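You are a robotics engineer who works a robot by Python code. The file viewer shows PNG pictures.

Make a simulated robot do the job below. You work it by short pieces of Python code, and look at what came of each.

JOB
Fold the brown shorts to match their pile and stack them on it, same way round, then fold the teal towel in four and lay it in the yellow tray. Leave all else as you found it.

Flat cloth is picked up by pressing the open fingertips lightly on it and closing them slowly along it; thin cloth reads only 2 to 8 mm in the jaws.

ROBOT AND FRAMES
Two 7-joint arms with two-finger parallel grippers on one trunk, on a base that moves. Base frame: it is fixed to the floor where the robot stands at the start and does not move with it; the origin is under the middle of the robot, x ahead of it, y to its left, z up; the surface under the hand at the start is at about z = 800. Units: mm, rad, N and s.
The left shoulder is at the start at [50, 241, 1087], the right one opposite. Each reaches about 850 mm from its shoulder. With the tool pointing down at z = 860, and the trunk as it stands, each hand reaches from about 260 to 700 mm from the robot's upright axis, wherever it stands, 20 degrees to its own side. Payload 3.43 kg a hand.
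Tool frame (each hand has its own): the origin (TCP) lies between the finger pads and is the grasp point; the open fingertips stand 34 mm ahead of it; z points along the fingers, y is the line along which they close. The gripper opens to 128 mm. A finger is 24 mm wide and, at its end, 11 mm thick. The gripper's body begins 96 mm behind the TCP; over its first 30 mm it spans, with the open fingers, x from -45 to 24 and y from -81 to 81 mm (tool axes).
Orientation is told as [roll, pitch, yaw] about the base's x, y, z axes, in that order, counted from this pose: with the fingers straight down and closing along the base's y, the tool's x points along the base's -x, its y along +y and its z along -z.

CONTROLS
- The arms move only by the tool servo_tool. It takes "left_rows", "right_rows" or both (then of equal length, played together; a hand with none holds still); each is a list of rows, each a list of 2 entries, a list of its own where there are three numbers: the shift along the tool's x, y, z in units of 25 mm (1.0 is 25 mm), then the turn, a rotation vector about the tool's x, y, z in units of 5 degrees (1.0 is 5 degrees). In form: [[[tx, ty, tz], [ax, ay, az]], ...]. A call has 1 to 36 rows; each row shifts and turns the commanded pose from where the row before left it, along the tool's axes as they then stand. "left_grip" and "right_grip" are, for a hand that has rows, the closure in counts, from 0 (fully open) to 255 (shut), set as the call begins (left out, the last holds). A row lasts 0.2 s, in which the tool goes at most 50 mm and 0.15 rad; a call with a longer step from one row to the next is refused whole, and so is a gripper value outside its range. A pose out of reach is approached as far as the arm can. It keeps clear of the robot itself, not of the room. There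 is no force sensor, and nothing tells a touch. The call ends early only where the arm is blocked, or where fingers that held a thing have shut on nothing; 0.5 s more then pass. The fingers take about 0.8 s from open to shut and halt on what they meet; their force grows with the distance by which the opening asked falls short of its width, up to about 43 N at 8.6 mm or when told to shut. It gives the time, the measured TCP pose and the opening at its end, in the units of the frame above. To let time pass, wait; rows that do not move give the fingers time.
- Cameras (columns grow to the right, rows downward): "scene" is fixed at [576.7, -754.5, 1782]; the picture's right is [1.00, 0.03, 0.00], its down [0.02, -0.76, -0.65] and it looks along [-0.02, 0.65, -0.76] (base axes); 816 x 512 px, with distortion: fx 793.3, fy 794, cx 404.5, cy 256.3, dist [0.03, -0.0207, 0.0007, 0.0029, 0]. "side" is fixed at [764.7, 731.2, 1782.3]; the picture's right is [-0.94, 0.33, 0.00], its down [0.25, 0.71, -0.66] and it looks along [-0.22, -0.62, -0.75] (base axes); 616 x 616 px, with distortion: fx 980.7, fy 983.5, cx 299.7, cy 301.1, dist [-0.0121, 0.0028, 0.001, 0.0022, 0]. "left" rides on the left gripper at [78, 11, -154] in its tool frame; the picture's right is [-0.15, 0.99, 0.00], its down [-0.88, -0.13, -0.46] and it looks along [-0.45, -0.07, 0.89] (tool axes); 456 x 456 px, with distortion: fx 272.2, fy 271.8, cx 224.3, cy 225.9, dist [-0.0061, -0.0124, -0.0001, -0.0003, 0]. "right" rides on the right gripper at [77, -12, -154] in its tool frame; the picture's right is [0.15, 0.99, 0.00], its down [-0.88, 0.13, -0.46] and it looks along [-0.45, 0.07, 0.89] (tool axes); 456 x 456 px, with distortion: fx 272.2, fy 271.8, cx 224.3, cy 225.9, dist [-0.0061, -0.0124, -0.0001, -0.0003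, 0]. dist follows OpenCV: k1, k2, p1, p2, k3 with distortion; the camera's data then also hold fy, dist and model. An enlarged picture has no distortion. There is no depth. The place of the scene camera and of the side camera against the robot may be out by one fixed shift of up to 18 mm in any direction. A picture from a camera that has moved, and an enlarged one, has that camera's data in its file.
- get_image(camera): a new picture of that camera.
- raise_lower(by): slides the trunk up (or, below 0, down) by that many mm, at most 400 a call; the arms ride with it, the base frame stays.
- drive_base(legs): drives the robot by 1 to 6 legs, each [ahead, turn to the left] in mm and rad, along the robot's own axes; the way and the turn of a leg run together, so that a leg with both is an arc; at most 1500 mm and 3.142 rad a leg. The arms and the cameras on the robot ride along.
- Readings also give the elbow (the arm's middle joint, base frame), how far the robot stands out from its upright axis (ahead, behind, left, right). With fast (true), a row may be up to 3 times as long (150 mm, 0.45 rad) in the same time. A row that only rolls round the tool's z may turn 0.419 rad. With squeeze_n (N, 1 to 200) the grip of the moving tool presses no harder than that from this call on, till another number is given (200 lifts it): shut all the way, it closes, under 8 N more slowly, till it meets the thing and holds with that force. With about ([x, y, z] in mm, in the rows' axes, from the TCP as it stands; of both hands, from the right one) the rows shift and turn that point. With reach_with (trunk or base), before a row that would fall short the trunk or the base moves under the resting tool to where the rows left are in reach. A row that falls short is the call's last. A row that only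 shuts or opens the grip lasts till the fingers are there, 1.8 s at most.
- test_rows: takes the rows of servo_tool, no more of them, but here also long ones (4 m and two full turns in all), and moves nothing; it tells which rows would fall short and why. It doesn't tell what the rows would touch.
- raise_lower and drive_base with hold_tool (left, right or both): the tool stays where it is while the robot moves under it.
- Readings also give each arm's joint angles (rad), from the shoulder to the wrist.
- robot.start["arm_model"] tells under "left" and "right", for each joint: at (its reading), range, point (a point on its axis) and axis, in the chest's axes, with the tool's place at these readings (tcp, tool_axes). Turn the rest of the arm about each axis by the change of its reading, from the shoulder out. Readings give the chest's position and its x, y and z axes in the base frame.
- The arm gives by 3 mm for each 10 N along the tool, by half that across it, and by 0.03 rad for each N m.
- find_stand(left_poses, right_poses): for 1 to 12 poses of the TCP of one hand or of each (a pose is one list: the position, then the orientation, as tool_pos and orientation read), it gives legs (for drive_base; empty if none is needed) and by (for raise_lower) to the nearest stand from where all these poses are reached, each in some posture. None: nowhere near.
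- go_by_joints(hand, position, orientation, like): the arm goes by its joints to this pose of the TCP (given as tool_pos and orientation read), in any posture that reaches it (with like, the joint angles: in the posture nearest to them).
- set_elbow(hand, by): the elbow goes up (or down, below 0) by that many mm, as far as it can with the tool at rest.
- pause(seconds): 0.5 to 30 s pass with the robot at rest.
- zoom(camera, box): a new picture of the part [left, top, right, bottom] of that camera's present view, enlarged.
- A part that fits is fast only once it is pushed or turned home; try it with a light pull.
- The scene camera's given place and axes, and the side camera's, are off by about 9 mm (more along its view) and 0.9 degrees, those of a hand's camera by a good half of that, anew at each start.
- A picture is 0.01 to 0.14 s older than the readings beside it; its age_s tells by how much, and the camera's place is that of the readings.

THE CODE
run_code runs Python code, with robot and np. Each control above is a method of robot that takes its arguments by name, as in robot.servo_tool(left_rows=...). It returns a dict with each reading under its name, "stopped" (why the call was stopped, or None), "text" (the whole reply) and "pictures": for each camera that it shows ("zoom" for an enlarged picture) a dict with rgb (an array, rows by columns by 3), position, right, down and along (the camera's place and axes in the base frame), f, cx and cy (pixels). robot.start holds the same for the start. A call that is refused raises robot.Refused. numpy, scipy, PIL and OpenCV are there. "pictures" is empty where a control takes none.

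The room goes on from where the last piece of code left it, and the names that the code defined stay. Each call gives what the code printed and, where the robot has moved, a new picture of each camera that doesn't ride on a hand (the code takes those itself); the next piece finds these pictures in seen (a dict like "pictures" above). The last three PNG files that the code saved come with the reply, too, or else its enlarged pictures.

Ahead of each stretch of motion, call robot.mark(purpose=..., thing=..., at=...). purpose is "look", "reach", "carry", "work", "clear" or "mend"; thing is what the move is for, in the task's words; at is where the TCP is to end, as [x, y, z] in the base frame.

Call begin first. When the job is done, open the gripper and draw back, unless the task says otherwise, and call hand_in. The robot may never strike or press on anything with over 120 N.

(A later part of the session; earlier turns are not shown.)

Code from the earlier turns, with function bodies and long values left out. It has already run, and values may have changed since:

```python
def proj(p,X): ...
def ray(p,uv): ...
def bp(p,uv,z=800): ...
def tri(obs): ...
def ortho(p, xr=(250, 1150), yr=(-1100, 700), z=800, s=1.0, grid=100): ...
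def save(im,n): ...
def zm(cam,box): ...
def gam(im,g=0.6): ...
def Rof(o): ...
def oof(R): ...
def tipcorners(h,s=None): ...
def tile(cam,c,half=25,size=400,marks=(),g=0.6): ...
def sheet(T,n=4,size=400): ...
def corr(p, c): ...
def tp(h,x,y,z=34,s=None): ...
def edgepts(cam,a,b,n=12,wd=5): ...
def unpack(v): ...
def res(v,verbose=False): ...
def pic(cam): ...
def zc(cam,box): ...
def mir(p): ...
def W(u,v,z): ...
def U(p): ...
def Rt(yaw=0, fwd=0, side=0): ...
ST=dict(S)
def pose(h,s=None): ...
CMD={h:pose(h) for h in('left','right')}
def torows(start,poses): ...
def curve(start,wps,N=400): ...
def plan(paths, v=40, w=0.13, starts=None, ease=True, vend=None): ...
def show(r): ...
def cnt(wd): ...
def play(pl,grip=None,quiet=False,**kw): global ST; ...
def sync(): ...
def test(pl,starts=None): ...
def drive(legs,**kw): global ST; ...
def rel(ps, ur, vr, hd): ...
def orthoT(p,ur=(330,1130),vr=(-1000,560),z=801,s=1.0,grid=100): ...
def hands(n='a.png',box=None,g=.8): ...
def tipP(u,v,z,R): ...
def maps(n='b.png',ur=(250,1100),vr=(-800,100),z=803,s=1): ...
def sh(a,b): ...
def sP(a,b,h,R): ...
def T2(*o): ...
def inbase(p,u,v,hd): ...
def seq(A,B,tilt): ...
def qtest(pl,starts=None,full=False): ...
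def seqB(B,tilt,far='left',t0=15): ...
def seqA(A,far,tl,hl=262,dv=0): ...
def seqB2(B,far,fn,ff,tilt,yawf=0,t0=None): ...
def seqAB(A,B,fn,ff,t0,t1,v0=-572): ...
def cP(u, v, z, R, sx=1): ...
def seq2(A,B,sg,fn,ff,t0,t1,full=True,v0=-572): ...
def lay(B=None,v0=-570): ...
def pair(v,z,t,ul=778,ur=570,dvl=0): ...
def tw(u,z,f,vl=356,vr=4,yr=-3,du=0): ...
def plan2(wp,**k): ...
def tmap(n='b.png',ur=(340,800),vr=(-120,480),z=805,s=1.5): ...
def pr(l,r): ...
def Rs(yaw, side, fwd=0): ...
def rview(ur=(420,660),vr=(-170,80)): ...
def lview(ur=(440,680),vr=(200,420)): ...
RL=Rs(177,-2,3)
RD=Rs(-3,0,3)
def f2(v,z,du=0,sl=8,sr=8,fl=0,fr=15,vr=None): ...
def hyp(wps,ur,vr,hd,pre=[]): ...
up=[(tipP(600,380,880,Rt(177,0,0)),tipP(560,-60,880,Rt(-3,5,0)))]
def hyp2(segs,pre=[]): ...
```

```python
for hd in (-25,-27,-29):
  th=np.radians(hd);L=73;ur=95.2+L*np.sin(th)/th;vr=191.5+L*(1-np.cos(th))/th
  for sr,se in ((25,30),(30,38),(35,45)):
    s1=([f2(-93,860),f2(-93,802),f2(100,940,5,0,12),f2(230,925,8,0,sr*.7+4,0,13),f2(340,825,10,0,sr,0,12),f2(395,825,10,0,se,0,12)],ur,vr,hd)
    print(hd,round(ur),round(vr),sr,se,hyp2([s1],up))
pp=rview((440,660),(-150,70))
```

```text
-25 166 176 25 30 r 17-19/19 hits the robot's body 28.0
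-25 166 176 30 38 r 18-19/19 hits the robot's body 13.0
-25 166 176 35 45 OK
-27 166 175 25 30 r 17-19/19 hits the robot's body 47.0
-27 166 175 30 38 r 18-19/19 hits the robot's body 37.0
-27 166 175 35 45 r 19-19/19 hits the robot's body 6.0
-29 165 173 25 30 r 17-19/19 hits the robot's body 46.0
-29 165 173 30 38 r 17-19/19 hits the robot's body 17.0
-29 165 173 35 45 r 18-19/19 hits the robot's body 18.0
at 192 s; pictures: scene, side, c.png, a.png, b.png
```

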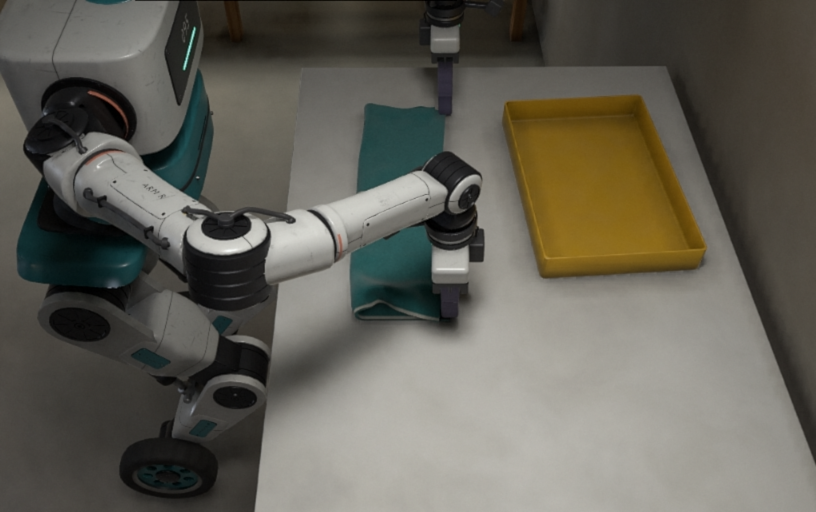

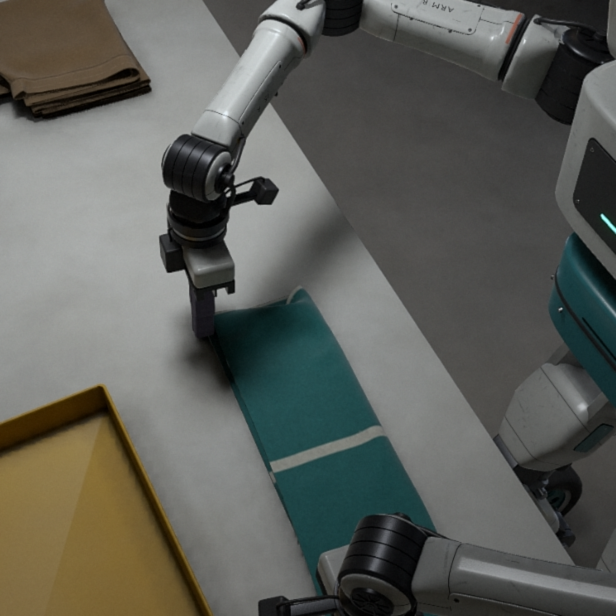

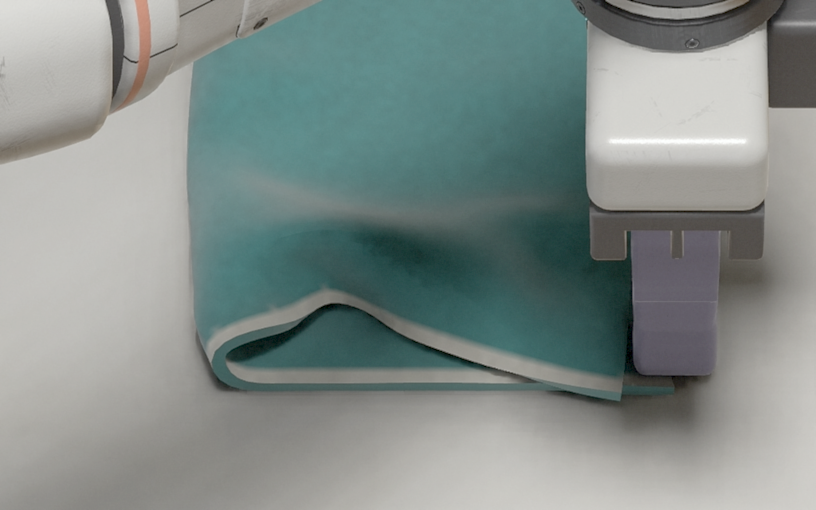

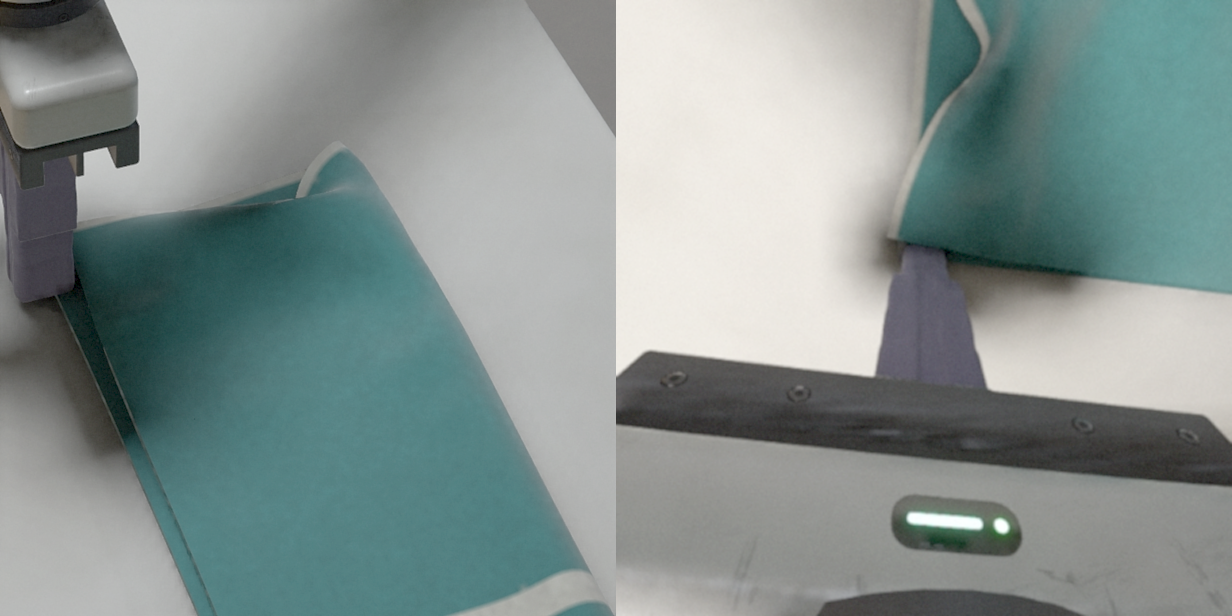

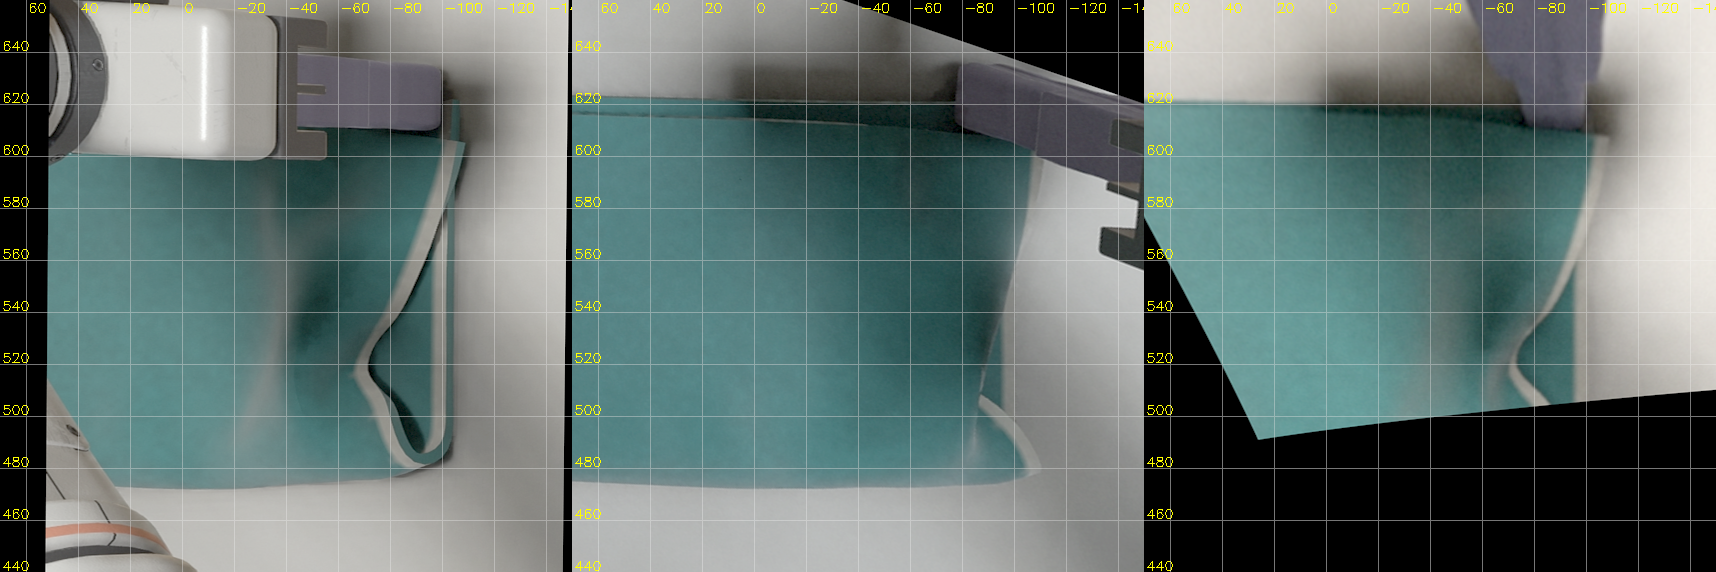

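```python
R0s=Rs(-3,0,0)
robot.mark(purpose='work',thing='teal towel',at=list(tipP(505,-112,850,Rs(-2,4,8))[0]))
pl=plan({'right':[tipP(620,-84,826,RD),tipP(575,-35,842,R0s),tipP(535,0,828,R0s),tipP(528,-14,811.5,R0s),tipP(526,-50,811,R0s),tipP(524,-100,811,R0s),tipP(518,-116,822,R0s),tipP(505,-112,850,Rs(-2,4,8))]},v=22)
print(qtest(pl),len(pl['right']));r=play(pl)
pp=rview((440,660),(-150,70))
```

```text
OK 16
left uvz [638.6 396.1 838.3] err [ 0.3 -1.1  1.9] 0.4deg w 46.5 q [ 1.84  0.61 -2.02  1.46 -1.32  1.24  0.72] elb [ 405.  596. 1147.]
right uvz [ 500.3 -114.4  883.8] err [ 0.2 -0.2  0.2] 0.3deg w 0.0 q [ 2.03  1.26 -1.99  2.13 -1.51  1.38 -2.25] elb [ 251. -338. 1129.]
t 195.7 base uv [ 95.2 191.5] head -0.0 chest z 1086.0 stopped None
at 196 s; pictures: scene, side, c.png, a.png, b.png
```

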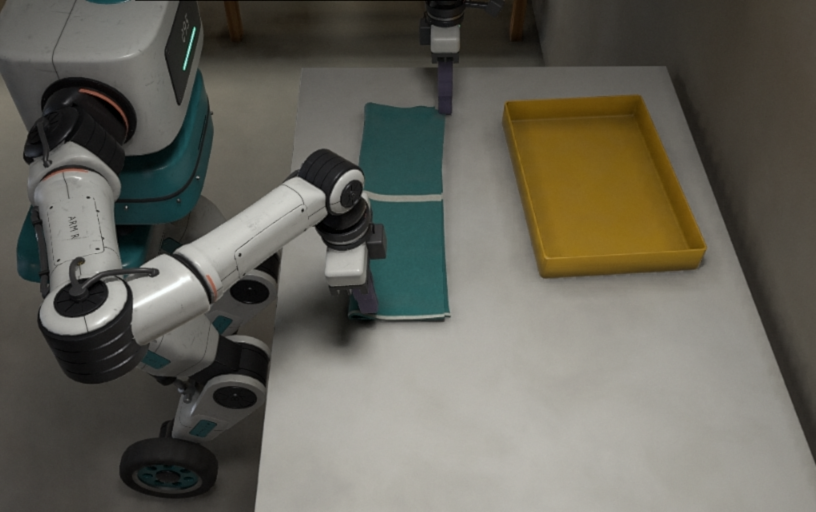

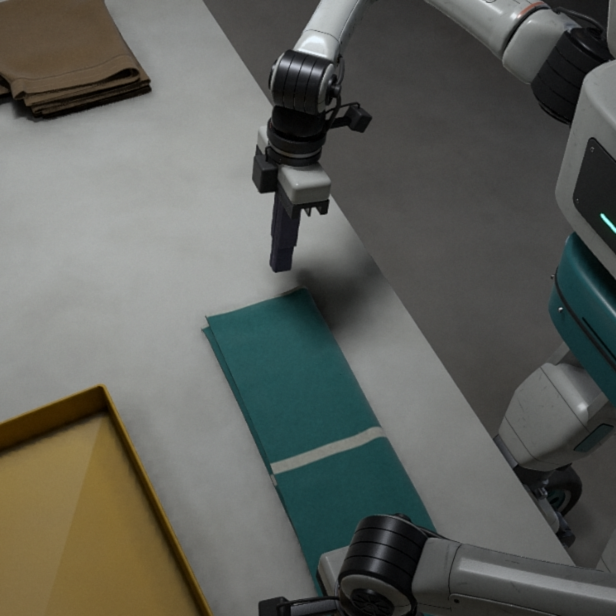

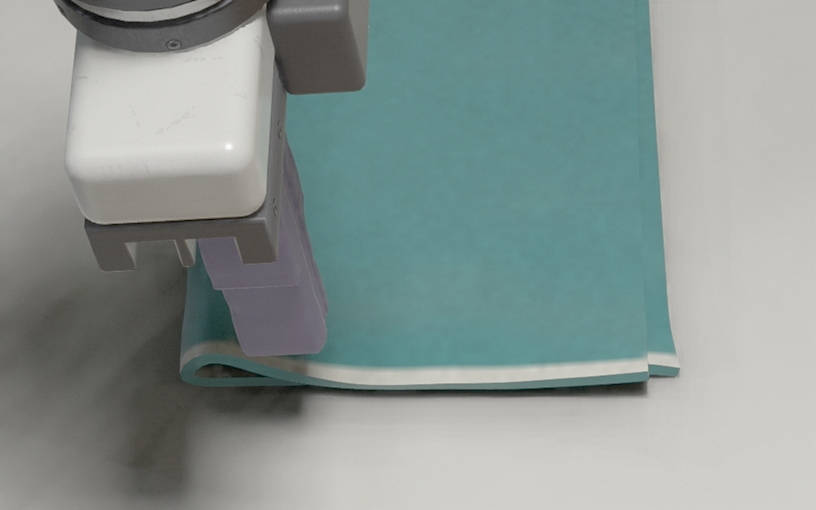

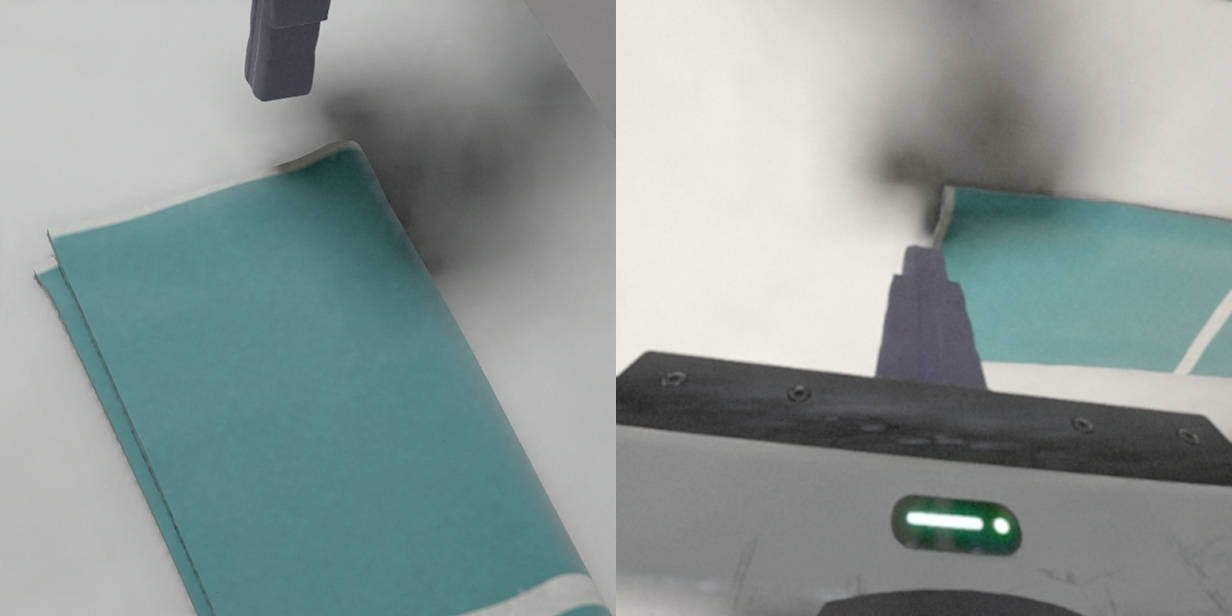

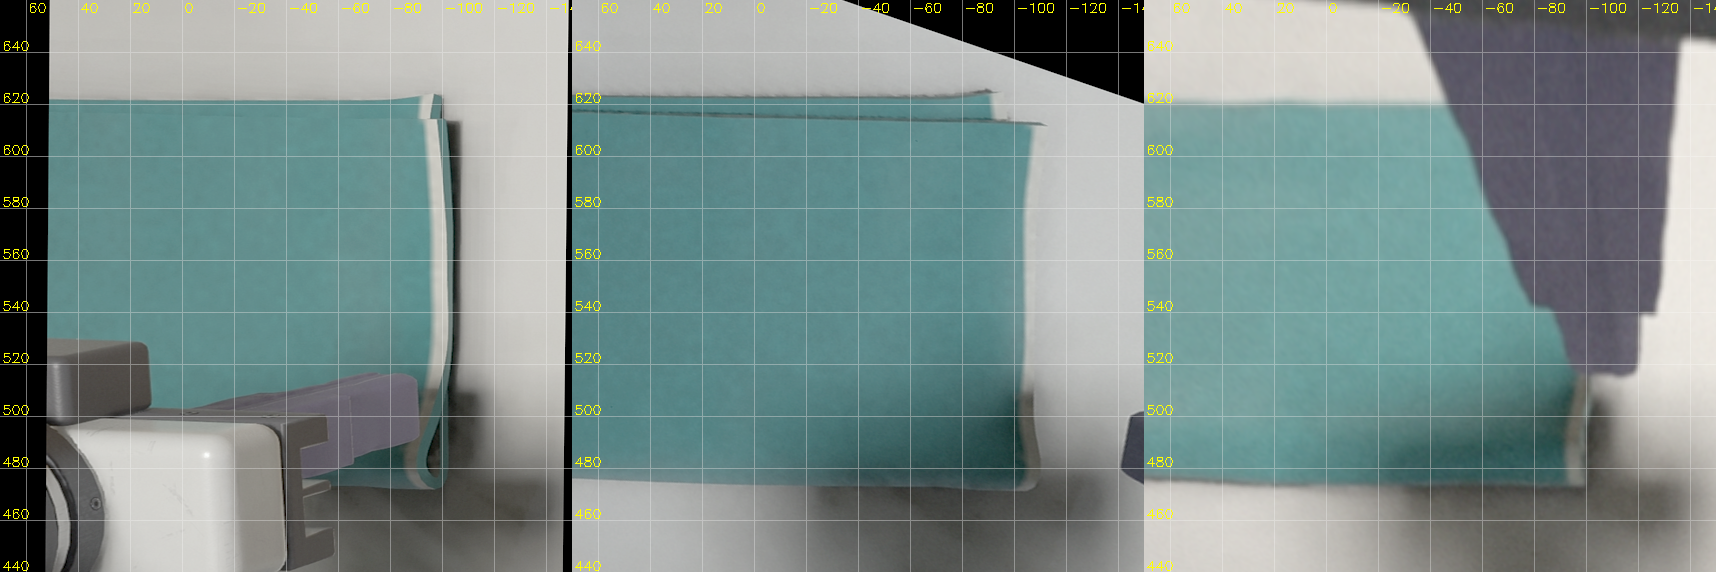

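```python
def f2(v,z,du=0,sl=8,sr=8,fl=0,fr=12,dv=0,dz=0):
    return tipP(598+du,v,z,Rt(180,fl,sl)),tipP(492+du,v+dv,z+dz,Rt(0,fr,sr))
th=np.radians(-28);L=71;ur=95.2+L*np.sin(th)/th;vr=191.5+L*(1-np.cos(th))/th
hl=rel(tipP(604,-10,875,Rt(180,0,4)),ur,vr,-28);print(ur,vr,U(hl[0]))
hr=f2(-90,852)[1]
pl=plan({'left':[tipP(638,396,822,RL),tipP(630,350,868,Rt(182,0,0)),hl],'right':[tipP(503,-110,851,Rs(-2,5,9)),tipP(498,-102,852,Rs(-1,7,11)),hr]},v=40)
print(qtest(pl),len(pl['left']))
print(hyp2([([f2(-90,852),f2(-90,802),f2(100,940,5,0,12)],ur,vr,-28)],[(hl,hr)]))
robot.mark(purpose='reach',thing='teal towel',at=list(f2(-90,805)[0][0]))
r=play(pl,grip={'left':cnt(50),'right':cnt(50)})
r=drive([[L,th]],hold_tool='right')
print(r['text'][:300])
ps=hands('a.png')
```

```text
163.4075171279294 174.49395597560132 [571.969 233.005 908.917]
OK 8
OK
left uvz [571.9 233.  909.2] err [-0.  -0.   0.3] 0.2deg w 50.5 q [ 1.99  0.19 -1.97  1.43 -1.1   1.41  1.59] elb [ 432.  473. 1204.]
right uvz [485.3 -95.5 885.8] err [ 0.4 -0.8  0.9] 0.2deg w 49.9 q [ 2.03  1.34 -1.96  2.24 -1.53  1.31 -2.24] elb [ 230. -346. 1119.]
t 197.8 base uv [ 95.2 191.5] head -0.0 chest z 1086.3 stopped None
left uvz [604.   -9.7 908.5] err [0. 0. 0.] 0.0deg w 50.5 q [ 1.99  0.18 -1.97  1.43 -1.11  1.42  1.59] elb [ 592.  267. 1203.]
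right uvz [486.3 -93.4 885.5] err [0. 0. 0.] 0.0deg w 49.9 q [ 1.91  0.68 -1.86  2.06 -1.44  1.14 -2.26] elb [ 225. -333. 1165.]
t 202.6 base uv [163.9 177.2] head -27.7 chest z 1085.9 stopped None
time_s: 202.6
left_tool_pos: [603.2, 32.4, 908.5]
left_orientation: [-0.073, 0.0, -3.07]
left_gripper_width: 50.5
left_joint angles: [1.986, 0.185, -1.969, 1.428, -1.108, 1.415, 1.592]
left_elbow: [572.0, 308.0, 1203.0]
right_tool_pos: [491.6, -59.3, 885.5]
right_orientation: [0.141, -0.208, 0.04]
r
at 203 s; pictures: scene, side, a.png
```

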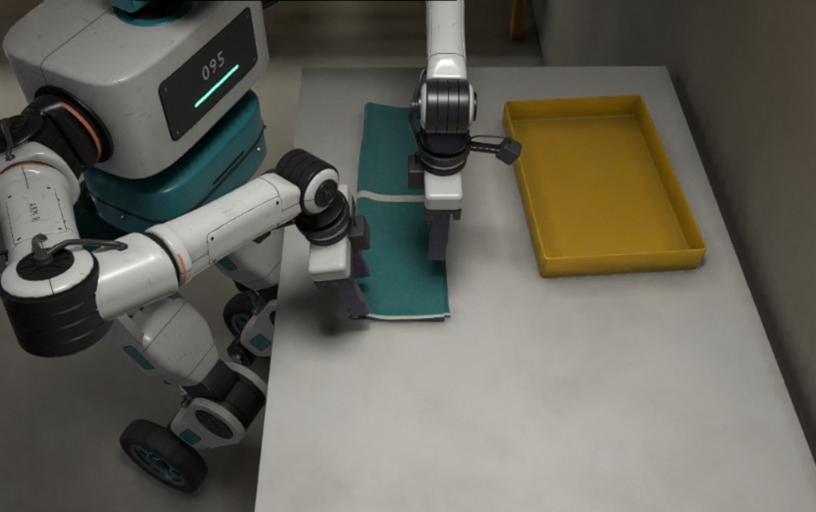

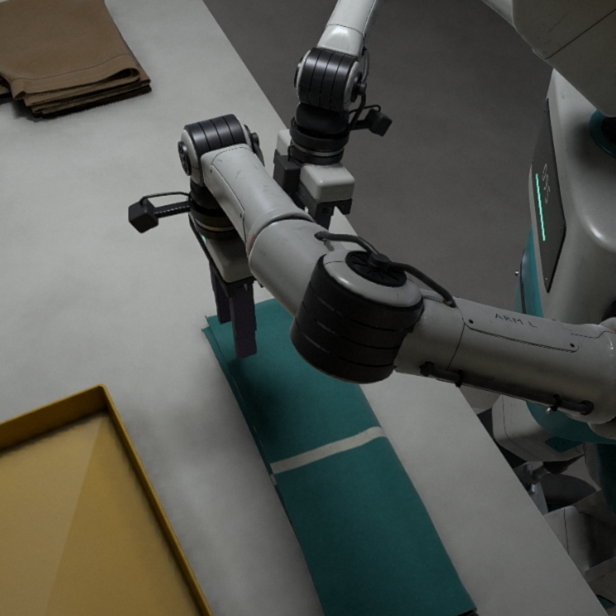

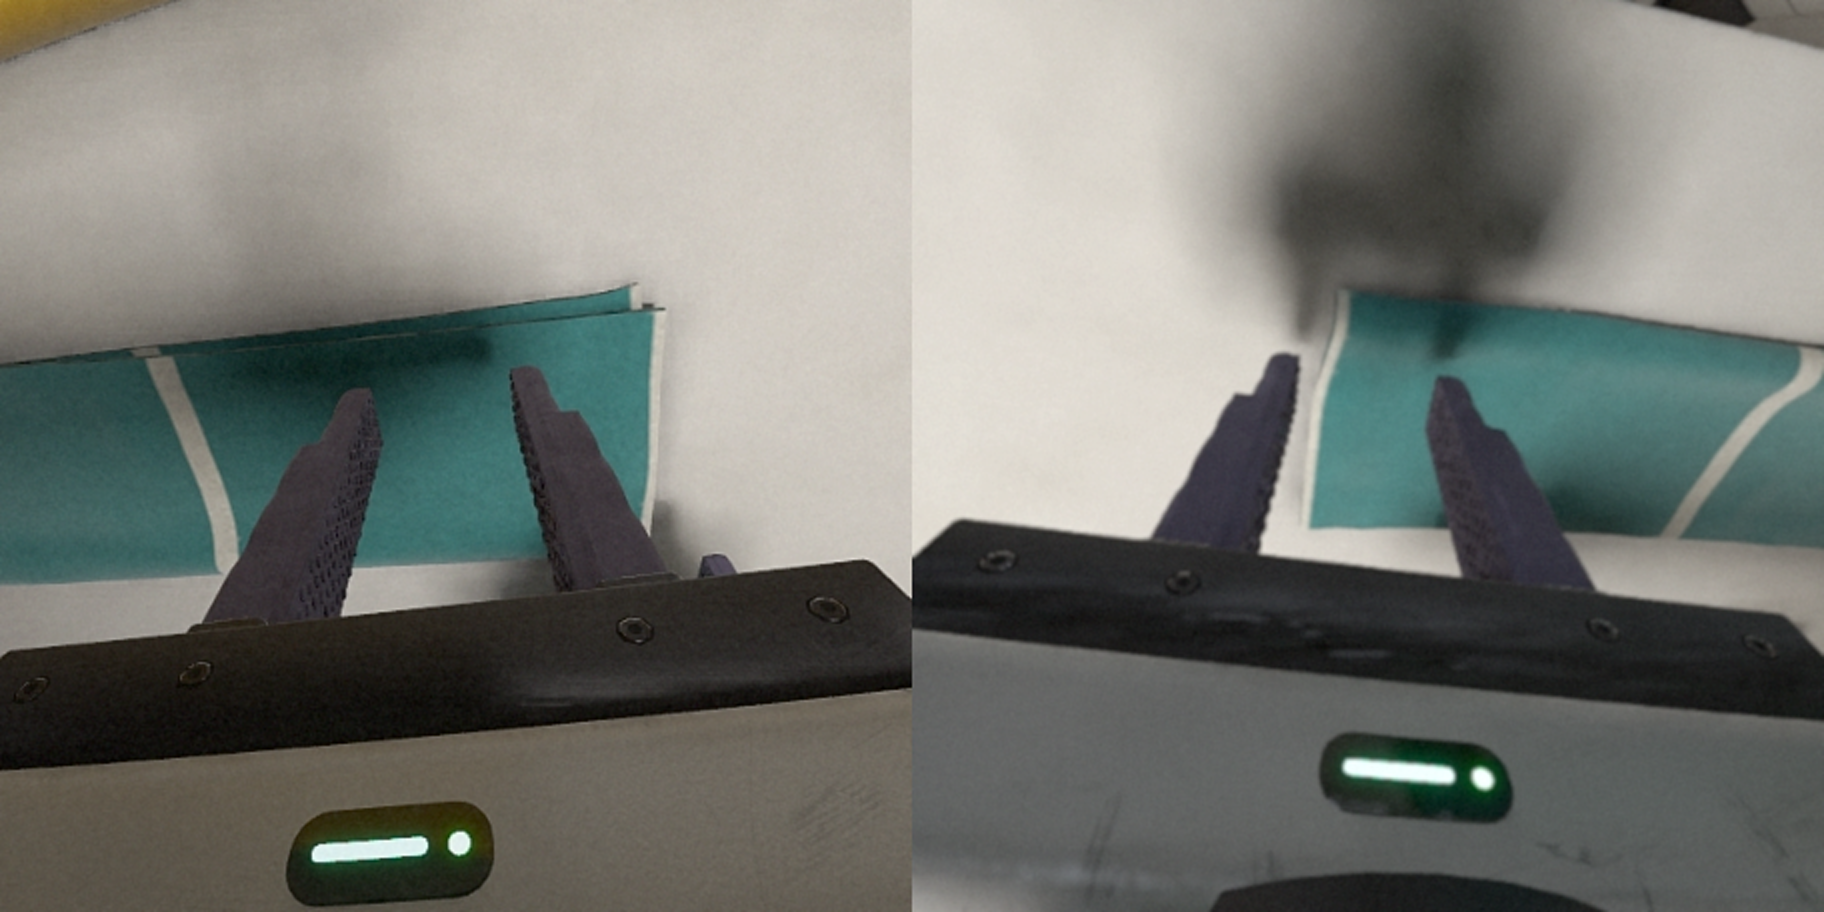

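```python
def g2(v,z): return f2(v,z,0,13,13,0,12,0,1.8)
pl=plan2([g2(-88,835),g2(-88,805)],v=24)
print(qtest(pl),len(pl['left']))
print(qtest(plan2([g2(-88,835),g2(-88,805),g2(-68,805),f2(-35,880,0,6,10),f2(100,940,5,0,8)],v=40)))
if qtest(pl)=='OK':
    r=play(pl)
    a=zc('scene',[325,250,475,345]);save(gam(a['rgb'],.55),'c.png');ps=hands('a.png',[120,110,330,320],.65)
```

```text
OK 8
OK
left uvz [598.2 -95.2 842. ] err [0.2 0.4 3.9] 0.3deg w 50.2 q [ 1.73 -0.28 -2.04  0.72 -1.12  1.59  1.4 ] elb [ 531.  139. 1124.]
right uvz [484.9 -95.5 842.8] err [-0.  -0.1  3.6] 0.5deg w 49.9 q [ 1.79  0.74 -1.89  2.05 -1.51  1.03 -2.32] elb [ 217. -344. 1133.]
t 204.5 base uv [163.9 177.2] head -27.7 chest z 1086.4 stopped None
at 204 s; pictures: scene, side, c.png, a.png
```

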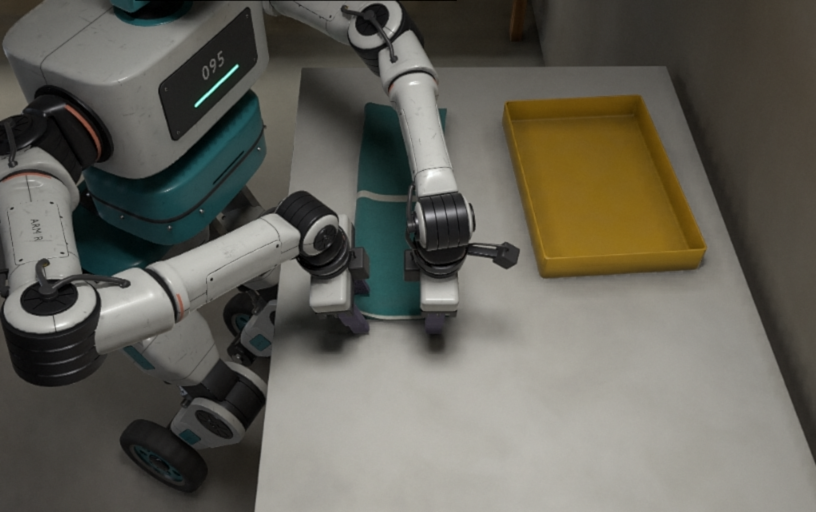

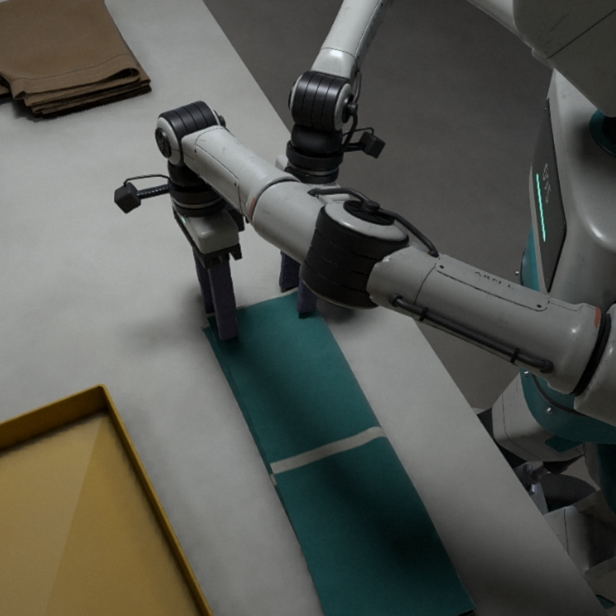

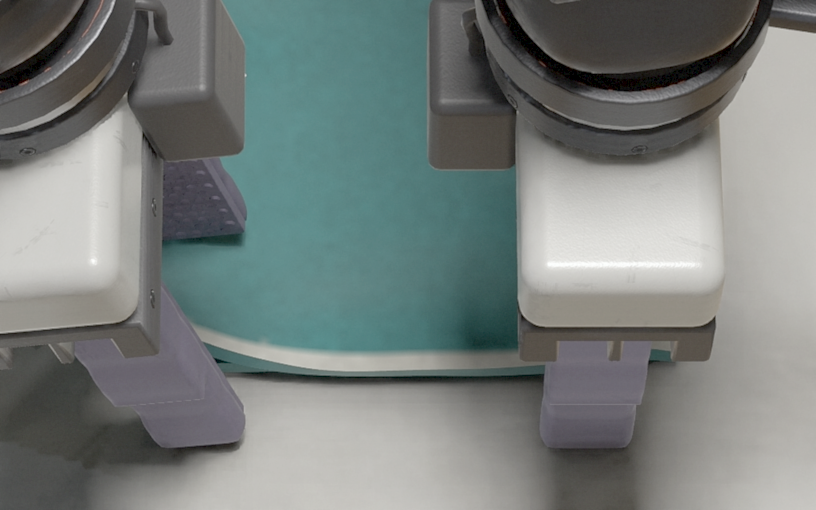

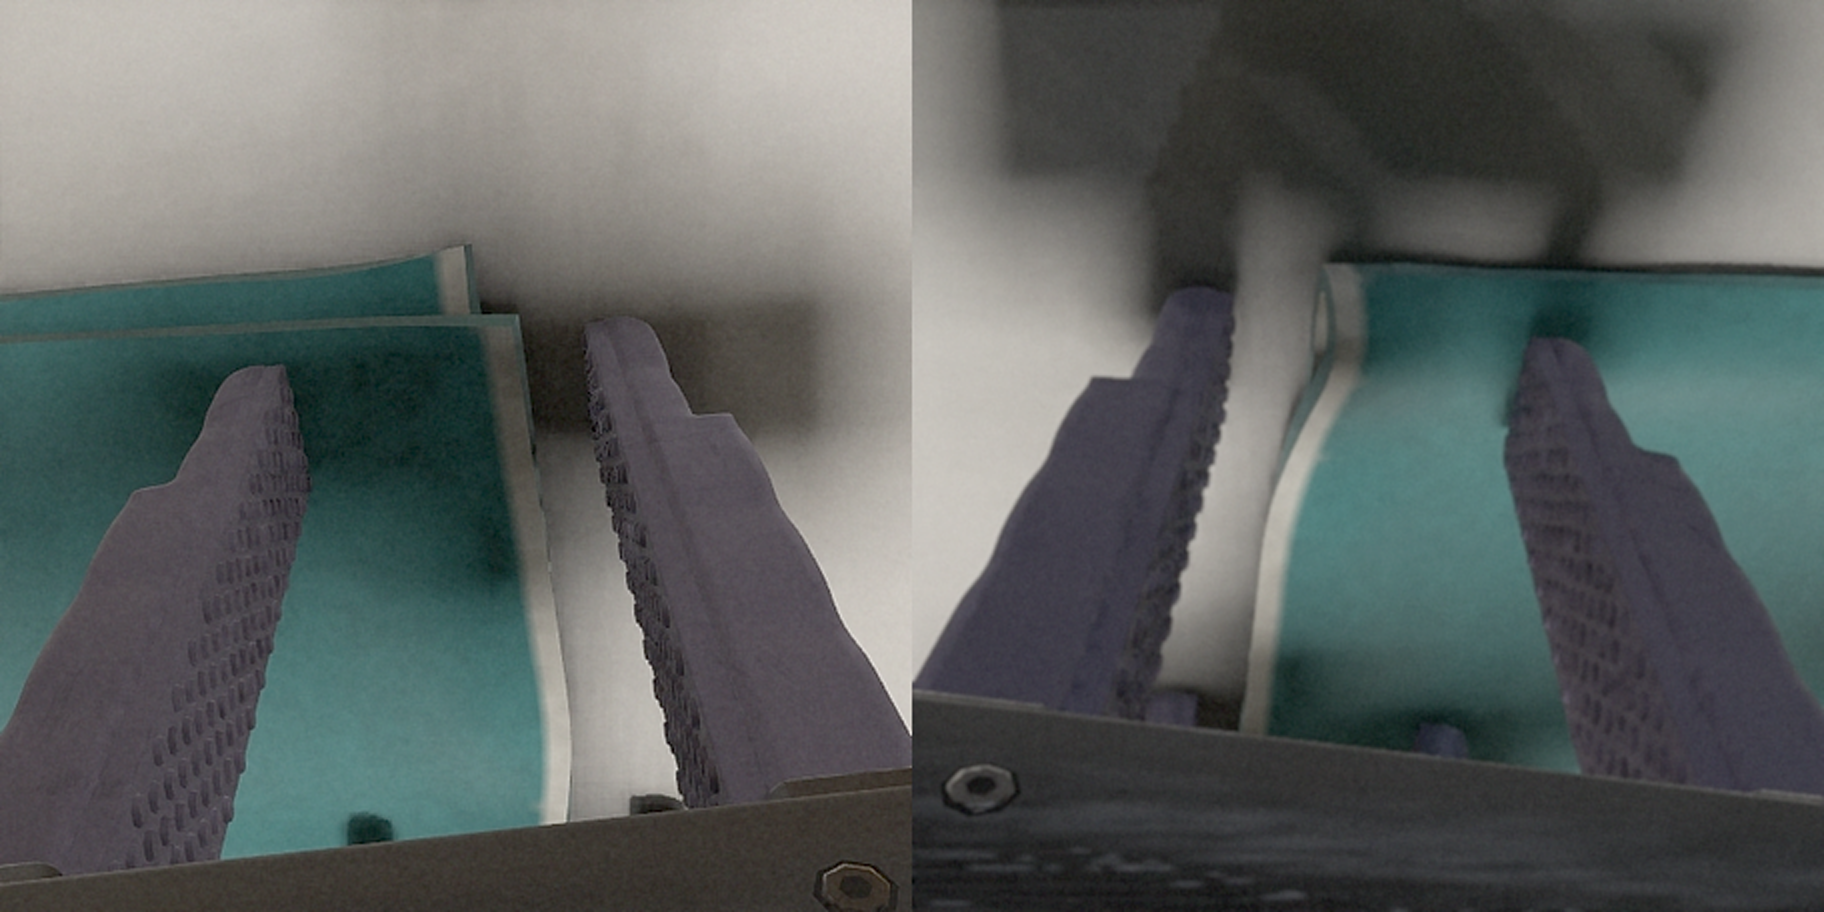

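```python
def g3(v,z,s): return f2(v,z,0,s,s,0,12,0,1.6)
robot.mark(purpose='reach',thing='teal towel',at=list(g3(-67,806,12)[0][0]))
for g,a in zip((cnt(37),cnt(25),cnt(14),255),((-81.5,803.4,10.5),(-75.5,803.6,12),(-70,804.8,12),(-67,805.5,12))):
    l,rr=g3(*a);k=1 if g!=255 else 2
    play({'left':[l]*k,'right':[rr]*k},grip={'left':g,'right':g},quiet=True)
print(ST['left_gripper_width'],ST['right_gripper_width'])
robot.mark(purpose='work',thing='teal towel',at=list(f2(-40,868,0,6,8)[0][0]))
r=play(plan2([f2(-62,830,0,10,10),f2(-40,868,0,6,8)],v=20))
a=zc('scene',[325,225,475,330]);save(gam(a['rgb'],.55),'c.png');ps=hands('a.png',[120,110,330,320],.65)
```

```text
5.9 6.2
left uvz [598.1 -43.5 901.8] err [ 0.1  0.  -0. ] 0.3deg w 5.6 q [ 1.93  0.05 -1.95  1.25 -1.1   1.47  1.56] elb [ 580.  227. 1189.]
right uvz [485.6 -44.9 900.9] err [ 0.6 -0.2 -0. ] 0.3deg w 5.9 q [ 1.93  0.56 -1.81  2.09 -1.43  1.16 -2.11] elb [ 255. -312. 1178.]
t 209.3 base uv [163.8 177.1] head -27.7 chest z 1086.0 stopped None
at 209 s; pictures: scene, side, c.png, a.png
```

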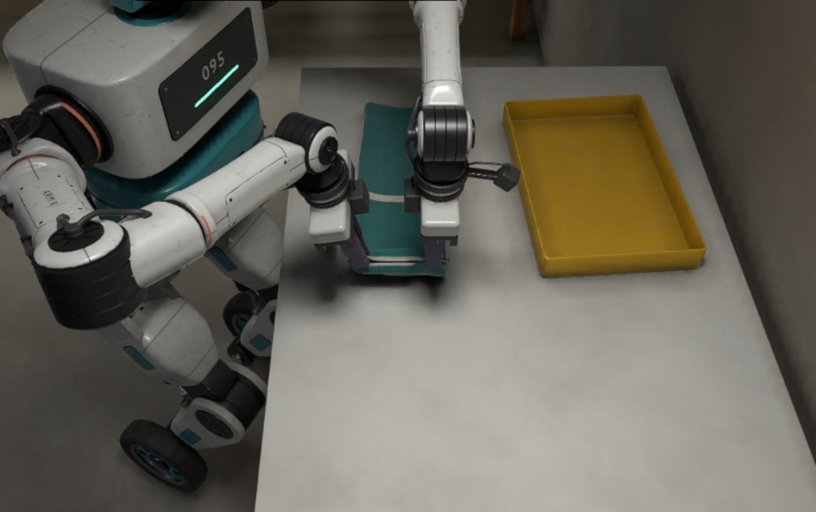

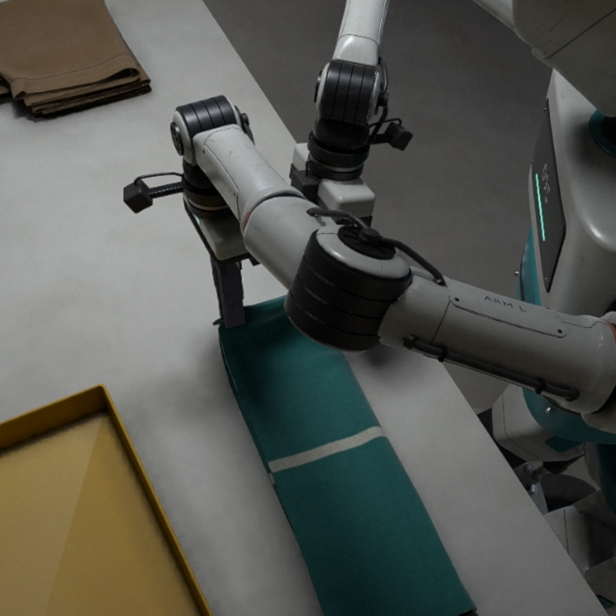

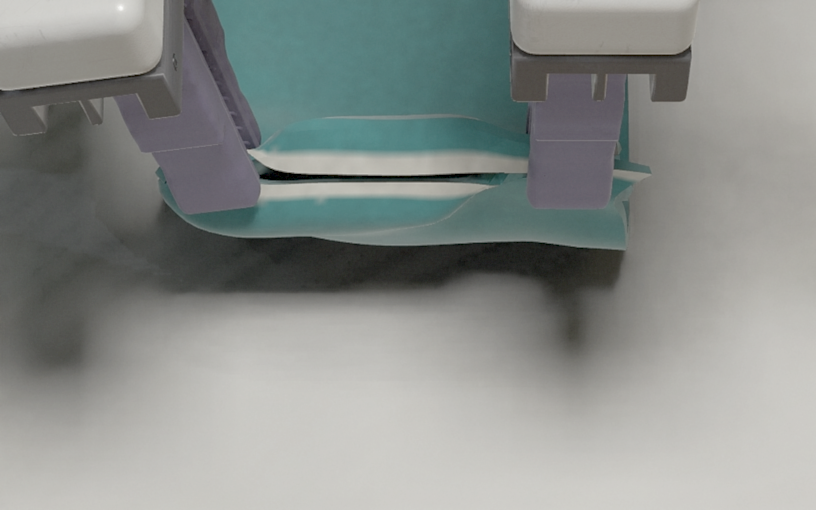

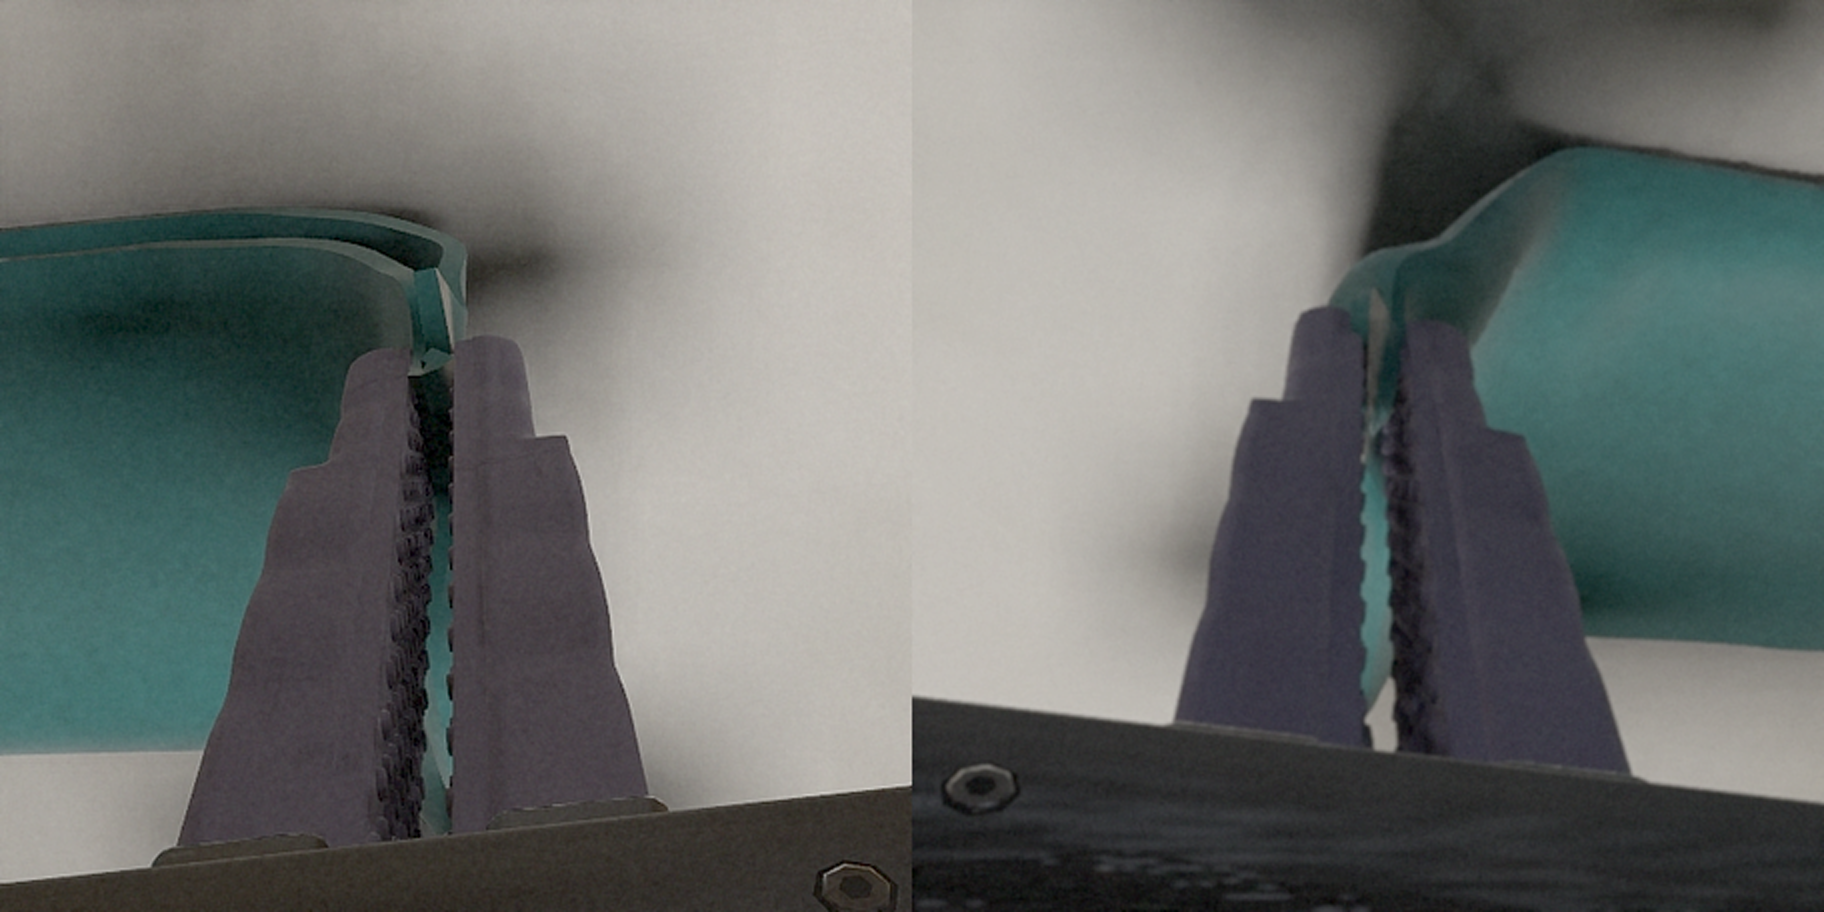

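```python
for va in (110,150):
 for hd in (0,6,12):
  for sr,sl in ((0,0),(8,0),(-10,-10)):
    s1=([f2(30,920,2,2,6),f2(va,940,4,0,6)],163.8,177.1,-27.7)
    s2=([f2(va,940,4,0,6),f2(260,915,8,sl,sr),f2(340,825,10,sl,sr),f2(415,825,10,sl,max(sr,8))],163.8,177.1,hd)
    print(va,hd,sr,sl,hyp2([s1,s2]))
pp=lview((440,680),(220,440))
```

```text
110 0 0 0 r 13-15/15 hits the robot's body 9.0
110 0 8 0 r 14-15/15 hits the robot's body 18.0
110 0 -10 -10 r 12-15/15 hits the robot's body 48.0
110 6 0 0 OK
110 6 8 0 OK
110 6 -10 -10 r 14-15/16 hits the robot's body 22.0
110 12 0 0 l 9-9/16 hits the robot's body 10.0
110 12 8 0 l 9-9/16 hits the robot's body 11.0
110 12 -10 -10 OK
150 0 0 0 r 13-15/15 hits the robot's body 9.0
150 0 8 0 r 14-15/15 hits the robot's body 18.0
150 0 -10 -10 r 12-15/15 hits the robot's body 48.0
150 6 0 0 OK
150 6 8 0 OK
150 6 -10 -10 r 14-15/16 hits the robot's body 20.0
150 12 0 0 OK
150 12 8 0 OK
150 12 -10 -10 OK
at 209 s; pictures: scene, side, b.png
```

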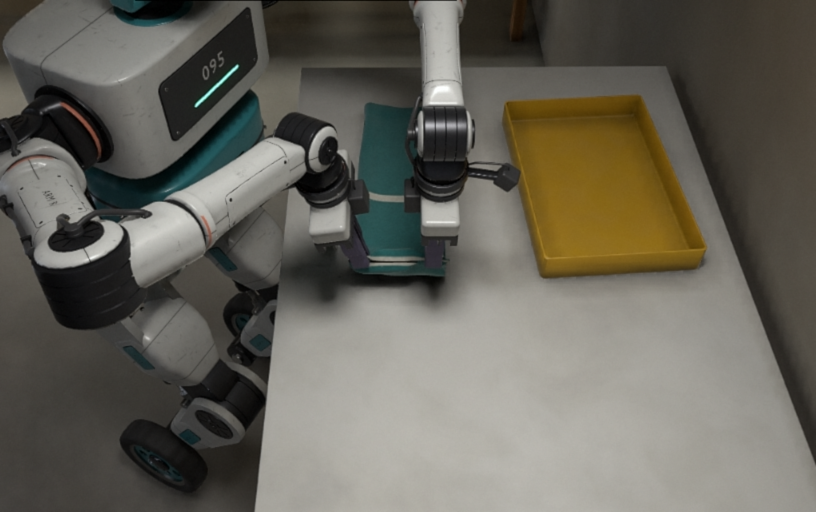

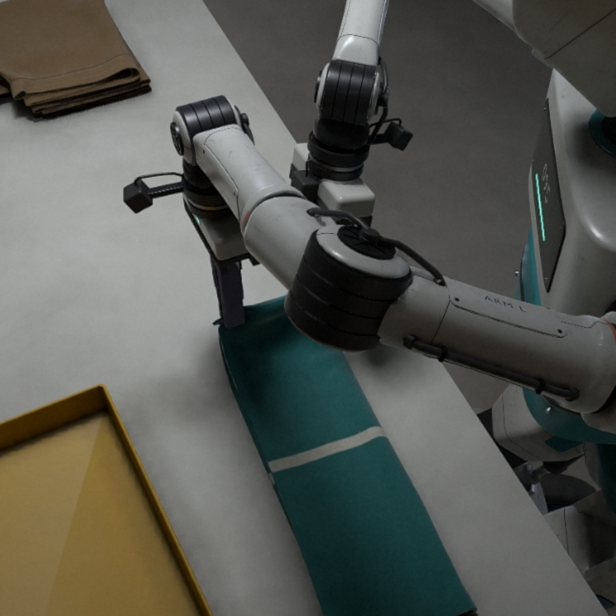

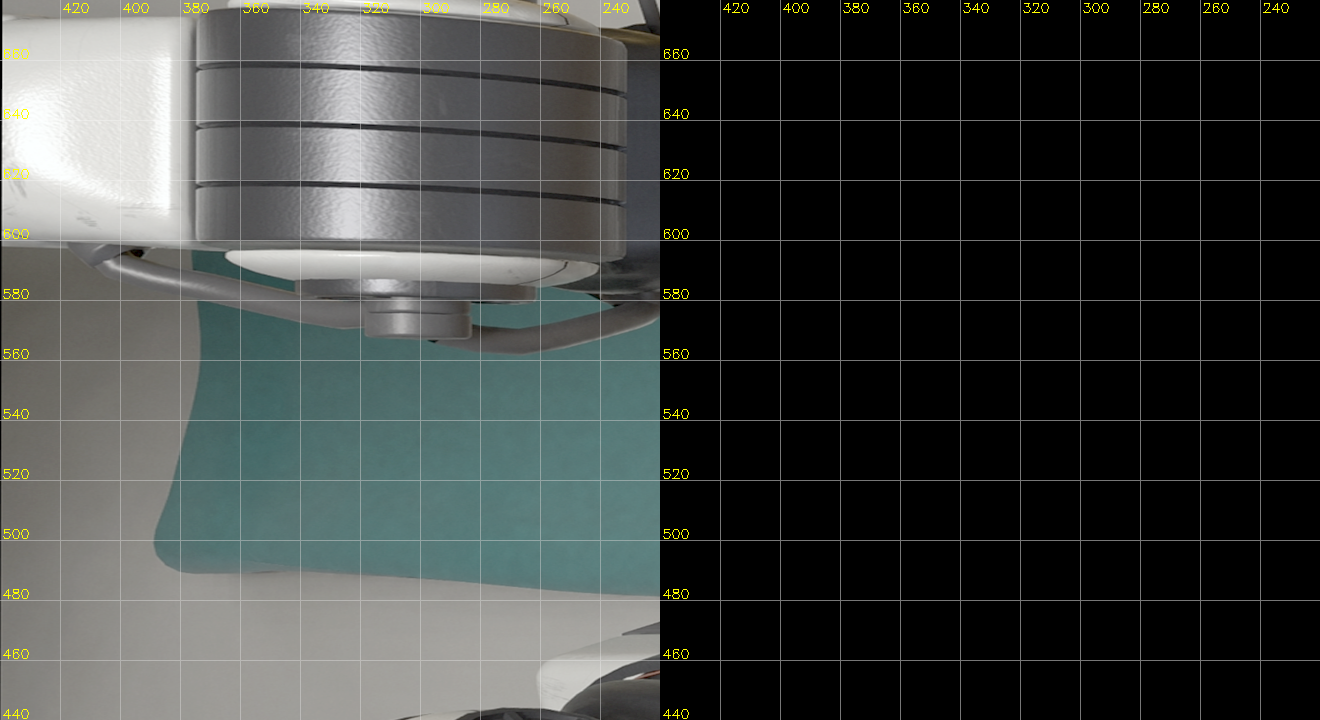

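```python
robot.mark(purpose='work',thing='teal towel',at=list(f2(338,836,14,0,0)[0][0]))
pl=plan2([f2(40,920,2,2,6),f2(150,940,6,0,5)],v=36)
print(qtest(pl));r=play(pl)
r=drive([[0,np.radians(35.7)]],hold_tool='both')
pl=plan2([f2(255,918,10,0,2),f2(318,868,13,0,0),f2(336,838,14,0,0)],v=30)
t=qtest(pl);print(t)
if t=='OK' and not r['stopped']: r=play(pl)
ps=hands('a.png',None,.7);tmap('b.png',(400,700),(80,450),812,2)
```

```text
OK
left uvz [603.3 149.8 973.7] err [-0.7 -0.2 -0.3] 0.4deg w 5.6 q [ 2.22  0.74 -1.95  1.95 -1.11  1.49  1.58] elb [ 588.  448. 1225.]
right uvz [491.3 147.2 973.3] err [0.3 0.1 0.2] 0.3deg w 6.2 q [ 2.11 -0.04 -1.6   1.81 -1.25  1.27 -1.77] elb [ 347. -156. 1244.]
t 211.5 base uv [163.9 177.2] head -27.7 chest z 1086.7 stopped None
left uvz [603.6 148.4 973.3] err [0. 0. 0.] 0.0deg w 5.6 q [ 2.02 -0.09 -1.76  1.25 -1.08  1.52  1.15] elb [ 464.  414. 1217.]
right uvz [491.4 146.  973.1] err [0. 0. 0.] 0.0deg w 6.2 q [ 2.25  0.53 -1.75  2.28 -1.24  1.32 -1.32] elb [ 482. -166. 1258.]
t 217.5 base uv [165.3 174.7] head 7.7 chest z 1086.4 stopped None
OK
left uvz [611.7 335.6 871.7] err [-0.3 -0.4 -0.3] 0.3deg w 5.6 q [ 1.89  0.44 -1.92  1.67 -1.3   1.34  1.01] elb [ 440.  573. 1171.]
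right uvz [499.2 336.1 871.3] err [0.2 0.1 0. ] 0.5deg w 6.2 q [ 2.02 -0.21 -1.87  1.66 -1.35  1.24 -1.22] elb [ 507.   62. 1211.]
t 220.0 base uv [165.3 174.7] head 7.7 chest z 1086.9 stopped None
at 220 s; pictures: scene, side, a.png, b.png
```

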